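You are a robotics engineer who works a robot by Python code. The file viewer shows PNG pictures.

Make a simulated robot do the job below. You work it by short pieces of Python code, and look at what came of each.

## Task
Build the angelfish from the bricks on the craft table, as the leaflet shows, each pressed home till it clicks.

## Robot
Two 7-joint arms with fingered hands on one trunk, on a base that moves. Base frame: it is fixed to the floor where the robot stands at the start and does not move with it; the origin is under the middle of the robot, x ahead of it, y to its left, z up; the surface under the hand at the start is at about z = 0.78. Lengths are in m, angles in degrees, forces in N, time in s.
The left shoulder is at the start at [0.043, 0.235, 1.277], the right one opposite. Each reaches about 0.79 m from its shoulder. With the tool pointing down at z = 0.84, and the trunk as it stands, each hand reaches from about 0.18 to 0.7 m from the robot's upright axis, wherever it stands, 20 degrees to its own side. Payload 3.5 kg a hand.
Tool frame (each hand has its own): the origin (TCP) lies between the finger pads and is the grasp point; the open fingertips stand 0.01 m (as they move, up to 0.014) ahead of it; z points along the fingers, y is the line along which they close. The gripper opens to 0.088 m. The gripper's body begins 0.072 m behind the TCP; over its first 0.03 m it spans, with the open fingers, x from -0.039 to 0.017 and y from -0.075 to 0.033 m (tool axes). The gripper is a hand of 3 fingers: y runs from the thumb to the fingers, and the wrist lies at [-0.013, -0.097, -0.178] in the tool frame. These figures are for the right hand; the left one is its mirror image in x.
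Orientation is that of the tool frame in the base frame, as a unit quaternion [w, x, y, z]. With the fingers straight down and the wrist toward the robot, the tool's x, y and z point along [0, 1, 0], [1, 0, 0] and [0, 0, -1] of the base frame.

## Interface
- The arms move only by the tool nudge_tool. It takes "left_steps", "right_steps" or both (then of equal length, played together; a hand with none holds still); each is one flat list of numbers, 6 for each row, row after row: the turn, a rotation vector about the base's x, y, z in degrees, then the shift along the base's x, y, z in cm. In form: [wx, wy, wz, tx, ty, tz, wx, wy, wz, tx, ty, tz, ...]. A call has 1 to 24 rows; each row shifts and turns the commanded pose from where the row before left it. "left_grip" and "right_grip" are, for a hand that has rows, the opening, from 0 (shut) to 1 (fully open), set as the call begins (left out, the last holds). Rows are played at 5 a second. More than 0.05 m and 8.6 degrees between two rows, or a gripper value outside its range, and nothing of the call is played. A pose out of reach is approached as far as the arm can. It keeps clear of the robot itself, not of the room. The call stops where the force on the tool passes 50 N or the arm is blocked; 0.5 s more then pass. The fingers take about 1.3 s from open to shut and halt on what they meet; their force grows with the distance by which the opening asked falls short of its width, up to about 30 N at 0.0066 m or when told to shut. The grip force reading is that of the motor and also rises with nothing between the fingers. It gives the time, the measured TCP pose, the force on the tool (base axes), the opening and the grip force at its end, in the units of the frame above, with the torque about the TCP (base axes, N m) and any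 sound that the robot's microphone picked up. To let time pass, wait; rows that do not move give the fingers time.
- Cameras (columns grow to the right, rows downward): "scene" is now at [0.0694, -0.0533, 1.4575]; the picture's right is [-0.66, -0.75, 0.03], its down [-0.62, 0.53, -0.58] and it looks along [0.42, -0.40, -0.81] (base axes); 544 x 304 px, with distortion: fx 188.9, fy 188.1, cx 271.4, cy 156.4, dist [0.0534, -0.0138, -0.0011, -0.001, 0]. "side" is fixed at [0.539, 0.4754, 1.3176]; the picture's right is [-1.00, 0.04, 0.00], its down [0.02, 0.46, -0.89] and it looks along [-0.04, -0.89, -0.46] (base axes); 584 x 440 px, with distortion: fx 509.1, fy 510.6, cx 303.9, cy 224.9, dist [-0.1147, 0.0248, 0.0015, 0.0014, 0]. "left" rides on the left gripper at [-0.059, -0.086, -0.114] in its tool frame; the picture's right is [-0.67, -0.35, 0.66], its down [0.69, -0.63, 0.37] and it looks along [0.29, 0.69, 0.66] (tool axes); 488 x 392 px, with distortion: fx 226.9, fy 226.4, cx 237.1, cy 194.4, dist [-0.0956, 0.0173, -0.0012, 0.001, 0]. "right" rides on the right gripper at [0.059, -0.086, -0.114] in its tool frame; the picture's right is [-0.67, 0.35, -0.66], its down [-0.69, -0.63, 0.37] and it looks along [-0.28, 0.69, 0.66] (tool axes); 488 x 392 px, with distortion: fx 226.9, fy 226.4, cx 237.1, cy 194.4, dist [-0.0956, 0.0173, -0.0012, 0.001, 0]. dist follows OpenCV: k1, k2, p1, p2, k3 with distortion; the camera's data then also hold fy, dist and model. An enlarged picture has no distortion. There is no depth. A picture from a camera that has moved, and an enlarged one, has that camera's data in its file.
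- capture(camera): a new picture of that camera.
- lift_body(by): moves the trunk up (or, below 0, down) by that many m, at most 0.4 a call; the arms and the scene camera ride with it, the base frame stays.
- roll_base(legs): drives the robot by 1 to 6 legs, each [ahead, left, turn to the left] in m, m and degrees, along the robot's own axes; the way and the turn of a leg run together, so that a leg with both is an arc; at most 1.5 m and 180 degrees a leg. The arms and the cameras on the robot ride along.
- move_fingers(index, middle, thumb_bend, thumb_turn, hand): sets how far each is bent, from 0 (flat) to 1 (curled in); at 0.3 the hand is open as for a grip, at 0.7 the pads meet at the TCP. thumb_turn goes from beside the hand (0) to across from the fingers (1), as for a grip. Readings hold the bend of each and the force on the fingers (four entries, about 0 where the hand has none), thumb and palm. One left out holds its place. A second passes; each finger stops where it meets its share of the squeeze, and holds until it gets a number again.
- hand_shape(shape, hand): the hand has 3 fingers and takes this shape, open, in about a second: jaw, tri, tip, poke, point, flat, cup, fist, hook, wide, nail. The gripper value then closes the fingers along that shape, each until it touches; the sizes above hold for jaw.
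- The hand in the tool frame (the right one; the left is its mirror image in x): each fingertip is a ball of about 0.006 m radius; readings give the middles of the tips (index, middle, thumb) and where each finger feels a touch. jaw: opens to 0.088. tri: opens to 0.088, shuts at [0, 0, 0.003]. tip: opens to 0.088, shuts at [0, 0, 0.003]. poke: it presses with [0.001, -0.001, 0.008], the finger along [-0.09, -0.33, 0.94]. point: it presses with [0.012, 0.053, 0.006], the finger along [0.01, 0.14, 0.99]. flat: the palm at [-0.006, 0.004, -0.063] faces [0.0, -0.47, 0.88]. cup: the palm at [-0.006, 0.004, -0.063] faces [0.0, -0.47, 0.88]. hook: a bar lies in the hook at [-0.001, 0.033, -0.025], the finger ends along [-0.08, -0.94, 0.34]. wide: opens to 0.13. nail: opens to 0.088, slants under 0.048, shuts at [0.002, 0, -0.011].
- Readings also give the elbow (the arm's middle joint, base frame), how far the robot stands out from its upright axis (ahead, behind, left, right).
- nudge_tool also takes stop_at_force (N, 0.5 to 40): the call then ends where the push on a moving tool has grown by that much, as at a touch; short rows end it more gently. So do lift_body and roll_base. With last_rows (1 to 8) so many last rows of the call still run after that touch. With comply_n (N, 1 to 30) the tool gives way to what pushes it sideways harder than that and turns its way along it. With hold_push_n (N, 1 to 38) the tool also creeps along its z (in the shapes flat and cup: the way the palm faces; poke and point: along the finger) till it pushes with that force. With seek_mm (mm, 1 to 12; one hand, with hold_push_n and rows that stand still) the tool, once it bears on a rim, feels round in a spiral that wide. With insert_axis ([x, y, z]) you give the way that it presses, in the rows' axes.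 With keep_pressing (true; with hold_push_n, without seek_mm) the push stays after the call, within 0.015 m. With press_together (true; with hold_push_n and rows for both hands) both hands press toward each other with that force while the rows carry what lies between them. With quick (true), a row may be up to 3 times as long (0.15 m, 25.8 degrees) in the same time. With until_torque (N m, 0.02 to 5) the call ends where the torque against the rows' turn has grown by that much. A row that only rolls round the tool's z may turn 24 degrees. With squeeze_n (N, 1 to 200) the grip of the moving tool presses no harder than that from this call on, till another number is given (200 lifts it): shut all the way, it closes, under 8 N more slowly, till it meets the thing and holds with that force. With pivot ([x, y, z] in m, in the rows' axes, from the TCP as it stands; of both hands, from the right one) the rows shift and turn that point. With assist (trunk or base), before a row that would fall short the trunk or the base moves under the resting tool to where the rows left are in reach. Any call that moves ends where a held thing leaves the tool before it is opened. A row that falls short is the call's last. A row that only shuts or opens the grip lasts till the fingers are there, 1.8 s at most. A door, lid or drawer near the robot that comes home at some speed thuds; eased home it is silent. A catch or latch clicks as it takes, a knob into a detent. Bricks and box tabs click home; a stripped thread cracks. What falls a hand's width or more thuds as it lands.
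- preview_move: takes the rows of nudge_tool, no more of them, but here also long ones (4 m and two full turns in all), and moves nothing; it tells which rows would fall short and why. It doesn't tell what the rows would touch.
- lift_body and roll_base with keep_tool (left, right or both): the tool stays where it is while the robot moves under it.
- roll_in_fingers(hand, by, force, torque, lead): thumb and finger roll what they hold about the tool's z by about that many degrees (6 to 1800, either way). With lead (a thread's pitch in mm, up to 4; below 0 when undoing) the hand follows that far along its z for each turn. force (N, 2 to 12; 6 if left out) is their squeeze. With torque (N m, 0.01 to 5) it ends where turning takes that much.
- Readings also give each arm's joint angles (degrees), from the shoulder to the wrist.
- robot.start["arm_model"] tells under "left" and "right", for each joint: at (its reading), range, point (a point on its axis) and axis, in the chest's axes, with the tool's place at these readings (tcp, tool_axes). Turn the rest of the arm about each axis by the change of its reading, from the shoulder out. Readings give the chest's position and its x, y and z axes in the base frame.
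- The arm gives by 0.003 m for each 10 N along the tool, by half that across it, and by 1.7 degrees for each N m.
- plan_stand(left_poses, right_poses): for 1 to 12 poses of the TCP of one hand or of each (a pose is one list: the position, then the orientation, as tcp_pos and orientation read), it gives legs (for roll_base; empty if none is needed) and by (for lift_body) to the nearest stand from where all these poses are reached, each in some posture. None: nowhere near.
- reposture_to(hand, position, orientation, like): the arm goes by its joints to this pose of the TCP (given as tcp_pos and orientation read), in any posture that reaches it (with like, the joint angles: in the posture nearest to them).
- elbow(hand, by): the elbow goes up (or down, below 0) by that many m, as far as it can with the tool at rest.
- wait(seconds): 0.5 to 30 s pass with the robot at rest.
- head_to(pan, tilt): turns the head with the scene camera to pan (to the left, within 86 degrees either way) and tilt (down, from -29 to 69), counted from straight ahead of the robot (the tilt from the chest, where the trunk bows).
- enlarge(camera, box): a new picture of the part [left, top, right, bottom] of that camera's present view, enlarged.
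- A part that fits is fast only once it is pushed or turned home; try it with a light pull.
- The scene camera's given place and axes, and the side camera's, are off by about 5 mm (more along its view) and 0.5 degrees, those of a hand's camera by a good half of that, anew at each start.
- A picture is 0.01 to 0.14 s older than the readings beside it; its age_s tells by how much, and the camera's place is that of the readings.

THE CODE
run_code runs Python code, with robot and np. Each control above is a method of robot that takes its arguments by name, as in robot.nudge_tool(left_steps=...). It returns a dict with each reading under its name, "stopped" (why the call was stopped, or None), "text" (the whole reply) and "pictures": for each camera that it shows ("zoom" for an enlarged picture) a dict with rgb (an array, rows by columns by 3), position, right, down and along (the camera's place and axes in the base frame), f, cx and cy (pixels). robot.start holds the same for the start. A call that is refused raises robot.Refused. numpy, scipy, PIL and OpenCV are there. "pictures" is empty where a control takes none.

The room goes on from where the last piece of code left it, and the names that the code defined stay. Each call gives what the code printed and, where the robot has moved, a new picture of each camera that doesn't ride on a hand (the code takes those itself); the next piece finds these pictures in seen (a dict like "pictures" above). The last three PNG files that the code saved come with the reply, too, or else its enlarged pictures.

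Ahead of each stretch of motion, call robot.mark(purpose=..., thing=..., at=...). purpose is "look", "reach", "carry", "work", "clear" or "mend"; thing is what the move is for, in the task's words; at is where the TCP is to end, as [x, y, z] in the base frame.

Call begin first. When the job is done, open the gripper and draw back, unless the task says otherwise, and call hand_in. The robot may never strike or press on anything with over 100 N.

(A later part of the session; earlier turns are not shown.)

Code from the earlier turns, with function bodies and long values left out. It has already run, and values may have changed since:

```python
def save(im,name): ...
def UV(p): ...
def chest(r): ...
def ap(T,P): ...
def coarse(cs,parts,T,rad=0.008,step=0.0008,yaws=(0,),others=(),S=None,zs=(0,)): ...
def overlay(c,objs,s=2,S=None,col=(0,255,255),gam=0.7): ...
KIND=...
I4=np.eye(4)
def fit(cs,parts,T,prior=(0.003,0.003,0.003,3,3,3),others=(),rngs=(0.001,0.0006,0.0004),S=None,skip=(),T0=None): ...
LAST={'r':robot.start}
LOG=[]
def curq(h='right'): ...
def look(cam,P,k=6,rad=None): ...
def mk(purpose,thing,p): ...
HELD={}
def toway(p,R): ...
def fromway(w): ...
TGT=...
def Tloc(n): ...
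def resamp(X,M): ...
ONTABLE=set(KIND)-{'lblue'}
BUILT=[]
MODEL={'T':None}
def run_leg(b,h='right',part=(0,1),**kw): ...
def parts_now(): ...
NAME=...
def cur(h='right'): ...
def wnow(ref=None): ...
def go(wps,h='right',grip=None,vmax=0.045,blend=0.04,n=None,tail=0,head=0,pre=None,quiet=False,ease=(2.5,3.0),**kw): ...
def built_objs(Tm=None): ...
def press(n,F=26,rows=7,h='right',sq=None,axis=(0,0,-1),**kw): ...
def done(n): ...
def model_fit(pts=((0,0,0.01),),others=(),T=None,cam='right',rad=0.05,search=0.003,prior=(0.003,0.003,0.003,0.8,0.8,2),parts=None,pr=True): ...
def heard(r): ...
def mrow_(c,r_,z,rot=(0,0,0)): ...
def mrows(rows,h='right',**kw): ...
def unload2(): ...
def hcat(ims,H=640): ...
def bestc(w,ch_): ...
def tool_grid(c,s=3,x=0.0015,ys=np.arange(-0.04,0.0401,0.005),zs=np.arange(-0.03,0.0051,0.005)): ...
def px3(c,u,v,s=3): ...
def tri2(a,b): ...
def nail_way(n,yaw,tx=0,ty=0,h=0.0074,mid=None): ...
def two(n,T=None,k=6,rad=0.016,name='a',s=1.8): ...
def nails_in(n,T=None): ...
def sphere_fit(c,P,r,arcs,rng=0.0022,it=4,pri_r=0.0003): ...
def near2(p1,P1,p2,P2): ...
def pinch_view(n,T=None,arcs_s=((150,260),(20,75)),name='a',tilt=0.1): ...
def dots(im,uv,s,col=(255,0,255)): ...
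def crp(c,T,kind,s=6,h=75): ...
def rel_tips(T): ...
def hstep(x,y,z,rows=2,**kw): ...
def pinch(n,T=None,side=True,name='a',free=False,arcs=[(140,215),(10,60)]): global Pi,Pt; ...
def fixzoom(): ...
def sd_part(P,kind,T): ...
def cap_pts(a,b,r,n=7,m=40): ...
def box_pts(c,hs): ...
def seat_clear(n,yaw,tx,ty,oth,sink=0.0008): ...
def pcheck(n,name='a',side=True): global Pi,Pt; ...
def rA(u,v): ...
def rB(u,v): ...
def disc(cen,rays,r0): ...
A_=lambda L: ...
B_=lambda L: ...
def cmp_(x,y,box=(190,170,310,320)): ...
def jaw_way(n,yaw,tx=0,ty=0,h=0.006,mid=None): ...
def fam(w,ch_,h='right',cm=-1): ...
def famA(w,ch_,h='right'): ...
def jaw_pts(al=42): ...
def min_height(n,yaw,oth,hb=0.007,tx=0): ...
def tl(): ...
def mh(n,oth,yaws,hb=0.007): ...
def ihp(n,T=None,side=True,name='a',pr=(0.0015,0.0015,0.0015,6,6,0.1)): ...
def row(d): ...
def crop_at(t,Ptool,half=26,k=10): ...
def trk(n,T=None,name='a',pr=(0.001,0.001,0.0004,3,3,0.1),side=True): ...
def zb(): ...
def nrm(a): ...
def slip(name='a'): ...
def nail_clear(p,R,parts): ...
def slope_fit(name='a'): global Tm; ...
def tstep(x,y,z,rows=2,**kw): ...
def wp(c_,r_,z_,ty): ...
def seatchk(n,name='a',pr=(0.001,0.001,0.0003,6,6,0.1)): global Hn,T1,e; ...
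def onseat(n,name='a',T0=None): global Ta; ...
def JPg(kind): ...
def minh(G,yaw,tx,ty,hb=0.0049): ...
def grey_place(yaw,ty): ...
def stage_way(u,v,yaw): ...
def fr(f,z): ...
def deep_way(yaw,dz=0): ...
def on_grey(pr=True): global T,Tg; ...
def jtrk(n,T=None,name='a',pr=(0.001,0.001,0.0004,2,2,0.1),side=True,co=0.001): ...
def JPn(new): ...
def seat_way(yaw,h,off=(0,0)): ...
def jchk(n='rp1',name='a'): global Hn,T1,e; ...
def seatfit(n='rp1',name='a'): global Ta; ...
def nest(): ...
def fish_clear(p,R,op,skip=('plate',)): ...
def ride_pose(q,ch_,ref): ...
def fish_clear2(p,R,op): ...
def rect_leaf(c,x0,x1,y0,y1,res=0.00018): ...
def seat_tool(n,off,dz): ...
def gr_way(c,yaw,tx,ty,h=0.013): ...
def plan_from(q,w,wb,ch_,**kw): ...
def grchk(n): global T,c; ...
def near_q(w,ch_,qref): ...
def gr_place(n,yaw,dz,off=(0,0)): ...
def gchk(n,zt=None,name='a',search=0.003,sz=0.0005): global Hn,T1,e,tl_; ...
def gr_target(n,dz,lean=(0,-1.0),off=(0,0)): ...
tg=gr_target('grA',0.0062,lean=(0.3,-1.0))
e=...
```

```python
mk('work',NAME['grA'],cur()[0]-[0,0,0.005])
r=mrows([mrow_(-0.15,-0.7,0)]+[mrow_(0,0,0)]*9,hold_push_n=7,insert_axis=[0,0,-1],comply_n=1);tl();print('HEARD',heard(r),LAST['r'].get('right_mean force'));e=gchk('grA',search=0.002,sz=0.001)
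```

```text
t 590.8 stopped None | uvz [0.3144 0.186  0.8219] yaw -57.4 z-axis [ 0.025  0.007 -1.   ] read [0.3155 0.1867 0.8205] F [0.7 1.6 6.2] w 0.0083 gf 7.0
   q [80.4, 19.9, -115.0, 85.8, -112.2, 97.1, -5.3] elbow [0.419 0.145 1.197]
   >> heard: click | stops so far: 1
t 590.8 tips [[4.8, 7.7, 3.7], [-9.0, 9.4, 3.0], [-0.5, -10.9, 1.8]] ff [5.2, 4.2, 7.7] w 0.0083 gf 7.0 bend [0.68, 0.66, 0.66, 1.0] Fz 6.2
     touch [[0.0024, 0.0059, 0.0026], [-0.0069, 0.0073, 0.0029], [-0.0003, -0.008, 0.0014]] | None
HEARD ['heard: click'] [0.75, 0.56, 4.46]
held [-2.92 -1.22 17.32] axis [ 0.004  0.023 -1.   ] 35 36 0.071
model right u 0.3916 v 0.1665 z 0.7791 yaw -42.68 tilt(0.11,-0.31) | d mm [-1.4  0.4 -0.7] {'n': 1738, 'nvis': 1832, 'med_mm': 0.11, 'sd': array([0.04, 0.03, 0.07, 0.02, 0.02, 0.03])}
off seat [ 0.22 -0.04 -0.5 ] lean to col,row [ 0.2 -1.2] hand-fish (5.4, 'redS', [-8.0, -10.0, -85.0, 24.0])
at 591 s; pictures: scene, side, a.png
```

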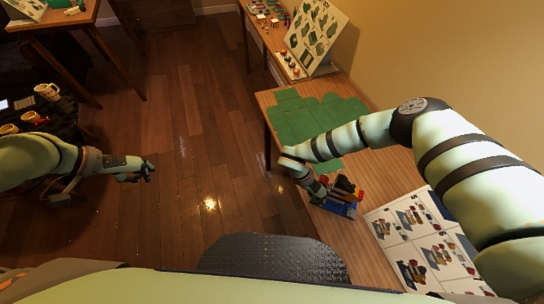

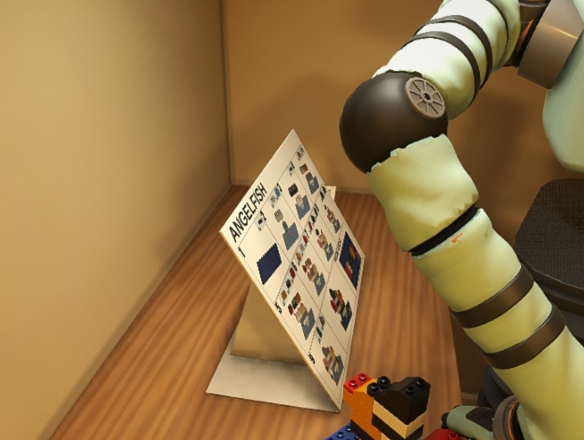

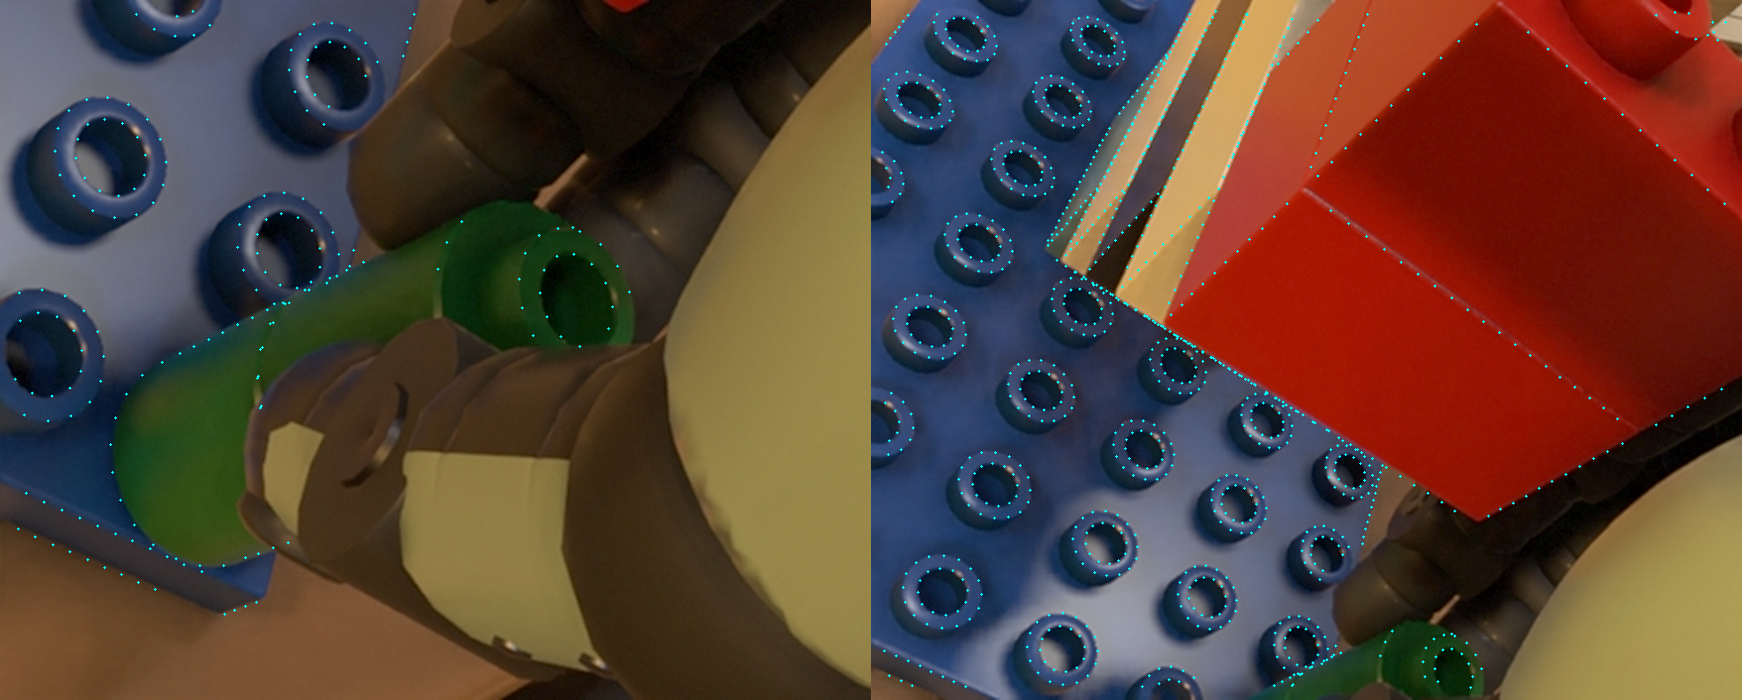

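```python
done('grA');HELD.pop('grA',None)
w0=wnow(303);wup=w0+[0,0,0.028,0,0,0];wup[:3]+=UV(MODEL['T'][:3,:3]@np.array([0,-0.0015,0]))
mk('clear',NAME['grA'],fromway(wup)[0]);r=go([fromway(wup)],n=3,grip=0.34,pre=unload2());print(heard(r))
Ts=MODEL['T']@Tloc('grA');c=look('right',ap(Ts,[0,0,0.002]),rad=0.028);Tm,cs=model_fit([(-0.052,-0.026,0.008),(-0.045,-0.012,0.05)],rad=0.04,search=0.003);MODEL['T']=Tm
for n in ('grB','grA'):
    oth=[o for o,m in zip(built_objs(),['plate']+BUILT) if m!=n] if len(built_objs())==len(BUILT)+1 else []
    T1,info=fit([c],[(KIND[n],I4)],Tm@Tloc(n),prior=(0.0004,0.0004,0.002,1,1,0.1),others=oth);M=np.linalg.inv(Tm@Tloc(n))@T1;print(n,(M[:3,3]*1000).round(2),np.degrees(M[:2,2]).round(1),info)
save(hcat([overlay(c,built_objs(),1.8),overlay(c,[],1.8)],700),'a')
```

```text
t 592.4 stopped None | uvz [0.3135 0.1854 0.8503] yaw -57.4 z-axis [ 0.024  0.007 -1.   ] read [0.3134 0.1853 0.8493] F [-0.7 -0.1  0.5] w 0.028 gf 0.0
   q [83.8, 22.3, -113.8, 91.0, -111.1, 98.6, -4.2] elbow [0.429 0.146 1.22 ]
   >> stops so far: 1
   rows 6 err mm [0.1 0.4 0.4] deg [0.02 0.06 0.04]
[]
model right u 0.3917 v 0.1665 z 0.7790 yaw -42.58 tilt(0.16,-0.25) | d mm [ 0.1  0.  -0.1] {'n': 1753, 'nvis': 1813, 'med_mm': 0.119, 'sd': array([0.04, 0.03, 0.08, 0.02, 0.02, 0.03])}
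grB [0.01 0.01 0.35] [-0.1  0.2] {'n': 41, 'nvis': 41, 'med_mm': 0.053, 'sd': array([0.26, 0.28, 0.79, 0.66, 0.65, 0.1 ])}
grA [-0.05 -0.13 -0.21] [-0.3 -0. ] {'n': 51, 'nvis': 52, 'med_mm': 0.096, 'sd': array([0.3 , 0.28, 0.61, 0.61, 0.67, 0.1 ])}
at 592 s; pictures: scene, side, a.png
```

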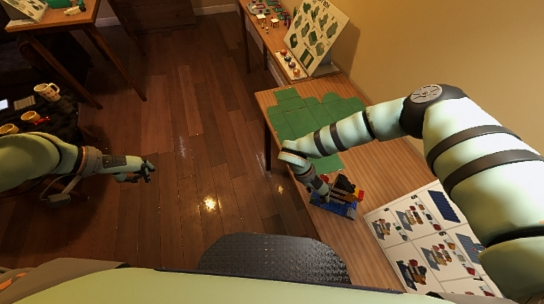

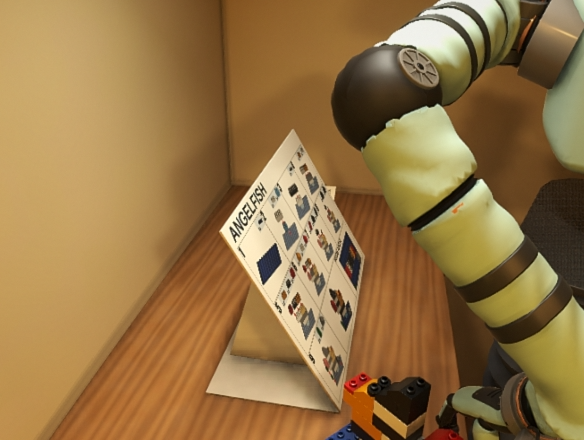

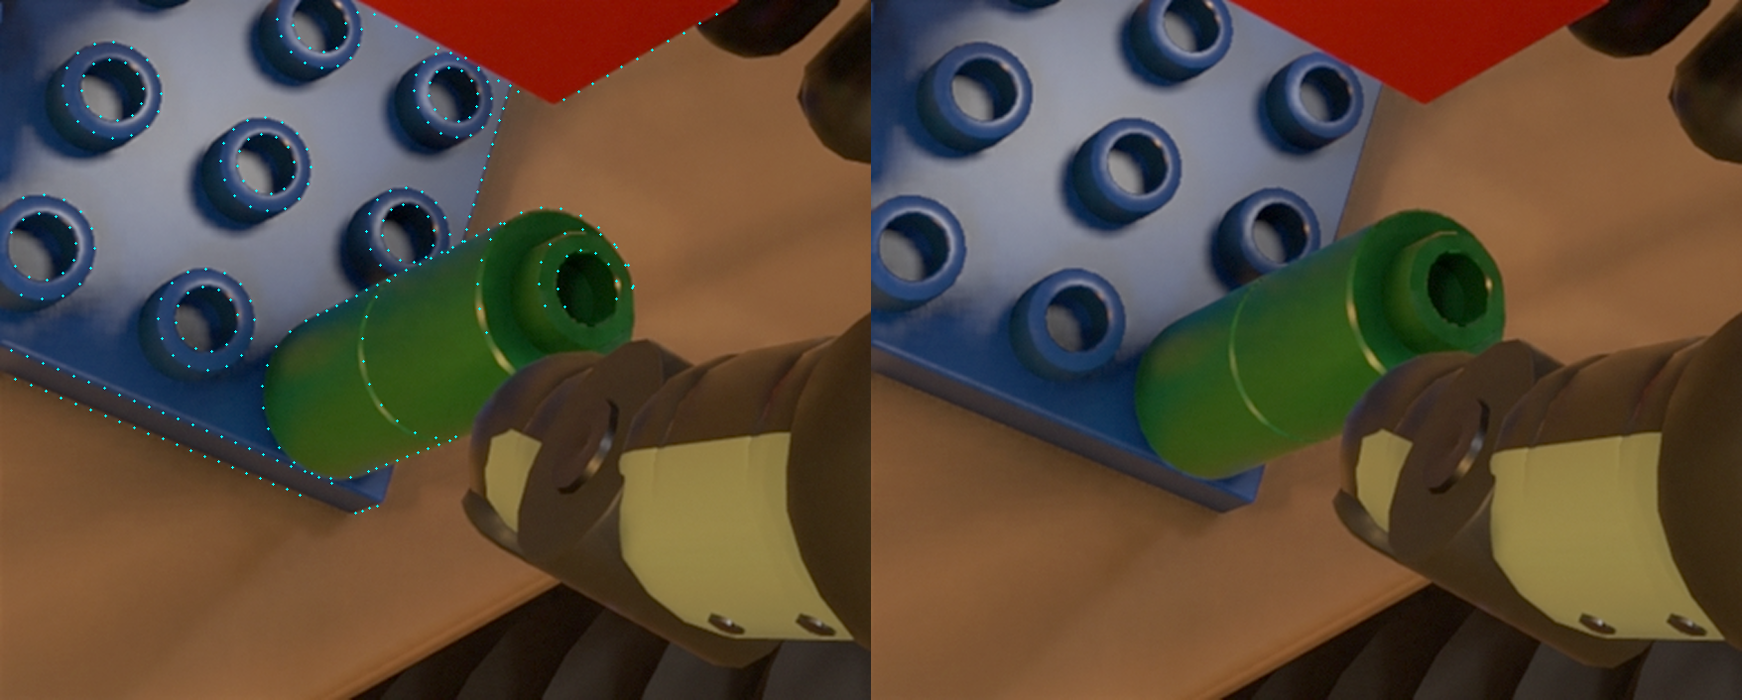

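```python
ch=chest(LAST['r']);wEnd=np.array([0.355,-0.05,0.90,215,0,0.])
lG=plan_from(curq(),wnow(303),wEnd,ch,vias=[[0.296,0.15,0.89,290,1,3],[0.345,0.045,0.91,252,1,2]],upa=0,upb=0,N=60,it=3,op=0.088,sig=0.15)
X,_=resamp(lG['X'][None],50);fc=[fish_clear2(*fromway(x_),0.088)[0] for x_ in X[0]];print(fc[:12],min(fc[12:]))
if min(fc)>7 and min(fc[12:])>25 and lG['info'][0]>35 and lG['info'][1]>30 and lG['info'][2]>45 and lG['info'][3]>9:
    mk('clear','angelfish',fromway(wEnd)[0]);r=run_leg(lG,vmax=0.034,grip=1.0);print(heard(r))
    P=ap(MODEL['T'],[0,0,0.07]);cA=look('scene',P,k=4.2);cB=look('side',ap(MODEL['T'],[0,0,0.12]),k=3.2)
    save(hcat([overlay(cA,[],2),overlay(cB,[],2)],760),'a')
```

```text
cost 0.99 arm/hand/self/joint/err/viol/len [102  78  50   7   0   0  57] qend [  51   84  -97  137 -103   62   64]
[16.7, 20.0, 23.3, 27.1, 31.3, 35.8, 40.1, 40.8, 41.4, 42.4, 43.7, 45.2] 46.7
at 592 s; pictures: none, as the robot has not moved
```

```python
wEnd=np.array([0.36,-0.02,0.875,228,0,0.])
lG=plan_from(curq(),wnow(303),wEnd,ch,vias=[[0.30,0.15,0.88,290,1,3],[0.345,0.055,0.895,258,1,2]],upa=0,upb=0,N=60,it=3,op=0.088,sig=0.12)
X,_=resamp(lG['X'][None],50);fc=[fish_clear2(*fromway(x_),0.088)[0] for x_ in X[0]];print(fc[:12],min(fc[12:]),fc[-1])
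if min(fc)>7 and min(fc[12:])>25 and lG['info'][0]>35 and lG['info'][1]>30 and lG['info'][2]>45 and lG['info'][3]>9:
    mk('clear','angelfish',fromway(wEnd)[0]);r=run_leg(lG,vmax=0.034,grip=1.0);print(heard(r))
    P=ap(MODEL['T'],[0,0,0.07]);cA=look('scene',P,k=4.2);cB=look('side',ap(MODEL['T'],[0,0,0.12]),k=3.2)
    save(hcat([overlay(cA,[],2),overlay(cB,[],2)],760),'a')
```

```text
cost 0.50 arm/hand/self/joint/err/viol/len [90 66 54 15  0  0 49] qend [  55   74  -99  129 -105   71   54]
[16.7, 19.0, 21.1, 24.3, 27.5, 30.9, 34.6, 38.0, 38.3, 38.7, 39.4, 40.3] 41.5 86.8
t 596.0 stopped None | uvz [ 0.3614 -0.0184  0.8753] yaw -131.7 z-axis [ 0.003 -0.002 -1.   ] read [ 0.3613 -0.0201  0.8735] F [-0.1 -0.4 -0.2] w 0.0802 gf 0.1
   q [55.8, 73.4, -99.0, 128.7, -104.8, 71.0, 54.4] elbow [ 0.599 -0.088  1.224]
   >> stops so far: 1
   rows 17 err mm [1.4 1.6 0.3] deg [-0.11 -0.14  0.35]
[]
at 597 s; pictures: scene, side
```

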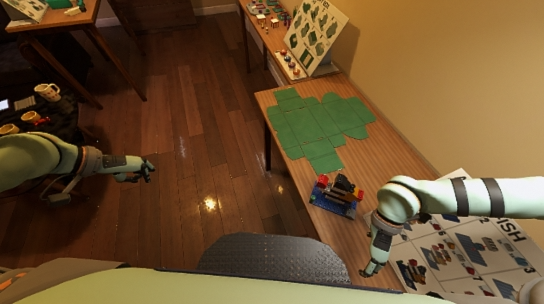

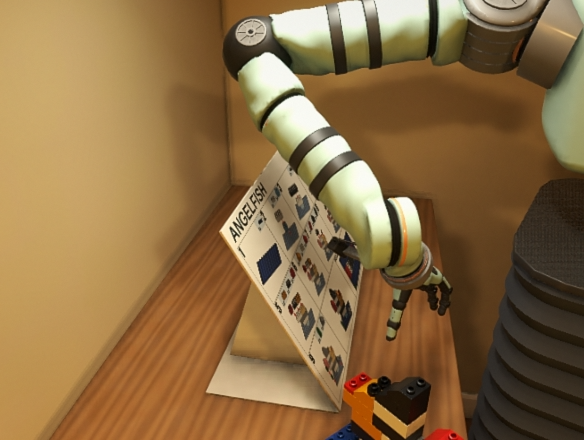

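```python
P=ap(MODEL['T'],[0,0,0.07]);cA=look('scene',P,k=4.0);cB=look('side',ap(MODEL['T'],[0,0,0.12]),k=3.2)
Ts_,s_=coarse([cA],parts_now(),MODEL['T'],rad=0.008,step=0.001,zs=(-0.004,0,0.004));Ts_,i_=fit([cA],parts_now(),Ts_,prior=(0.006,0.006,0.006,0.5,0.5,1),rngs=(0.002,0.001,0.0007));print(i_)
D=Ts_@np.linalg.inv(MODEL['T'])
save(hcat([overlay(cA,[],2.6),overlay(cA,[(k,D@t_) for k,t_ in built_objs()],2.6)],790),'final1');save(overlay(cB,[],2),'final2')
print(len(BUILT),sorted(set(TGT)-set(BUILT)),ONTABLE)
print([ (d['time_s'],[x for x in d['text'].split('\n') if 'heard' in x]) for d in LOG if 'heard' in d.get('text','')])
```

```text
{'n': 3155, 'nvis': 3377, 'med_mm': 0.31, 'sd': array([0.13, 0.23, 0.53, 0.07, 0.05, 0.07])}
20 [] set()
[(40.4, ['heard: click']), (71.4, ['heard: click']), (81.7, ['heard: click']), (98.4, ['heard: click, pop, pop']), (103.4, ['heard: click, click']), (104.8, ['heard: pop']), (117.3, ['heard: click']), (135.9, ['heard: click']), (156.1, ['heard: click']), (175.6, ['heard: click']), (194.9, ['heard: click']), (215.7, ['heard: click']), (231.4, ['heard: click']), (244.7, ['heard: click']), (277.8, ['heard: click']), (295.8, ['heard: click']), (330.6, ['heard: click']), (358.8, ['heard: click']), (438.4, ['heard: click']), (506.1, ['heard: click']), (528.4, ['heard: click']), (565.2, ['heard: click']), (590.8, ['heard: click'])]
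at 599 s; pictures: final2.png
```

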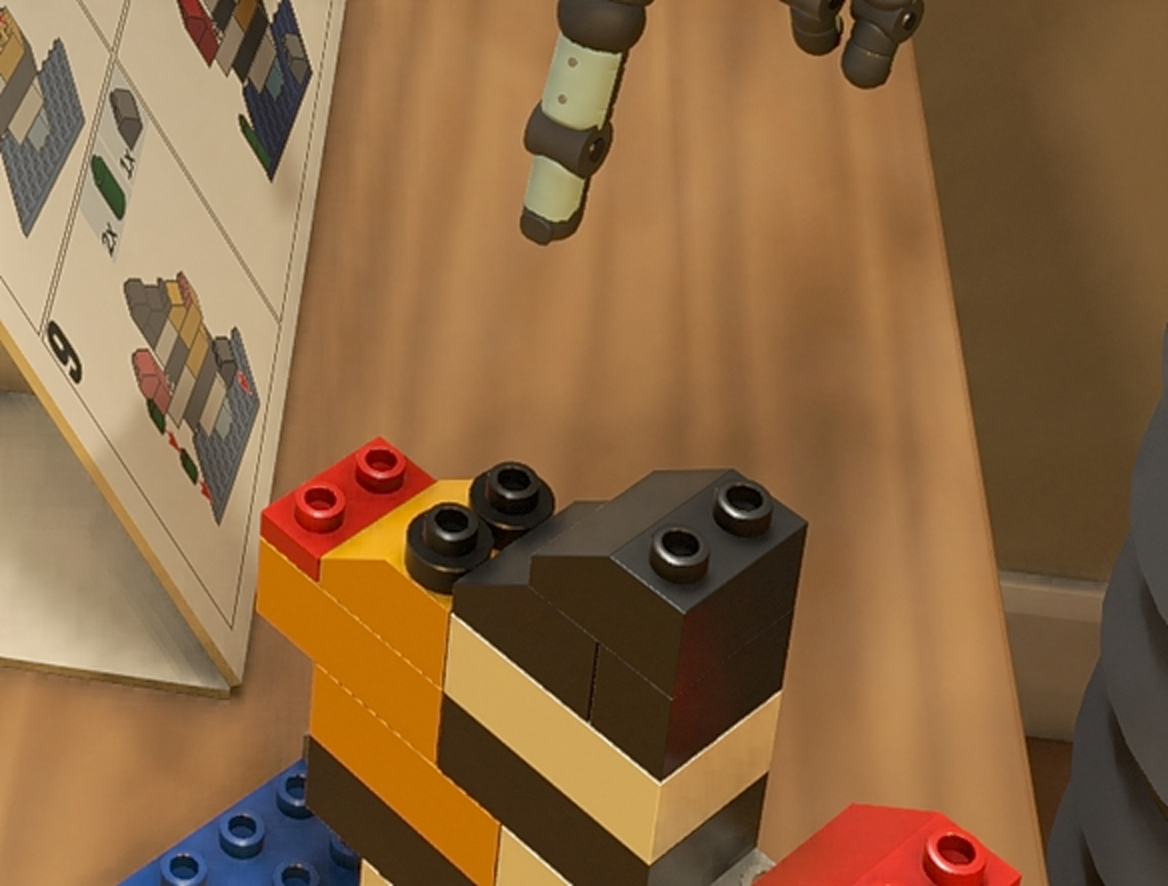

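View /workdir/runs/start0/final1.png

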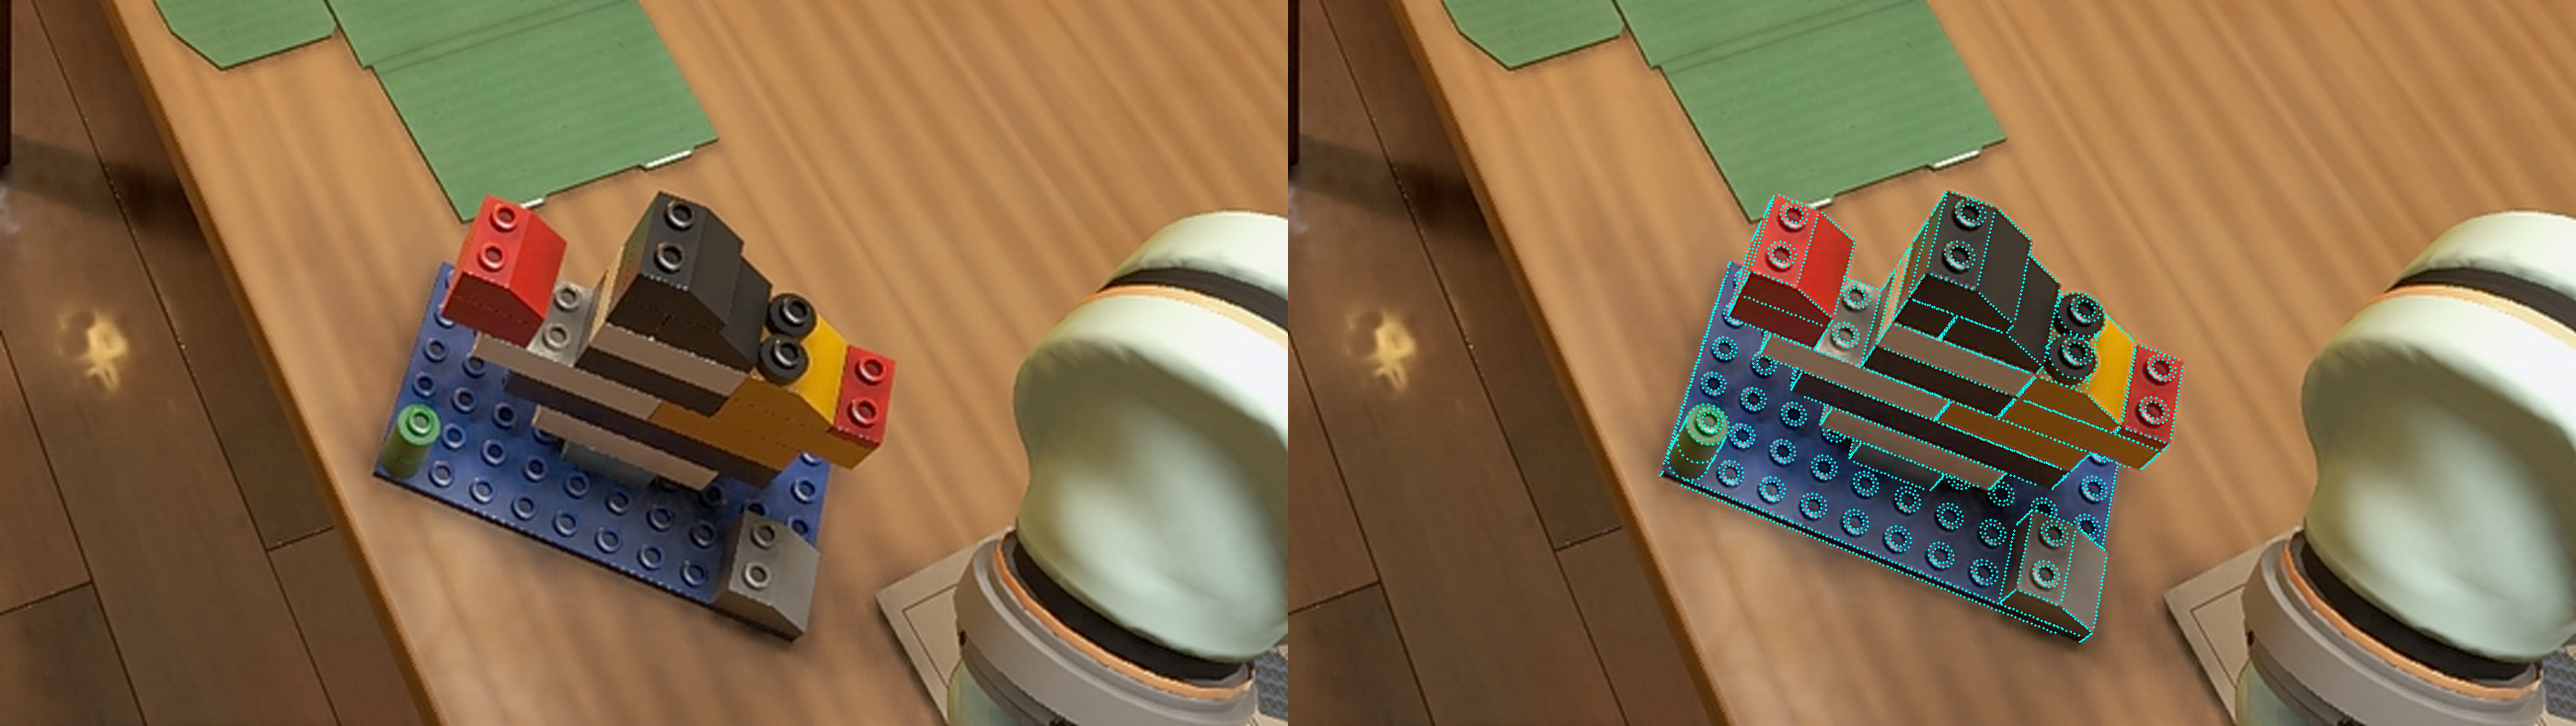

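Request:
hand_in()

```text
Handed in.
```

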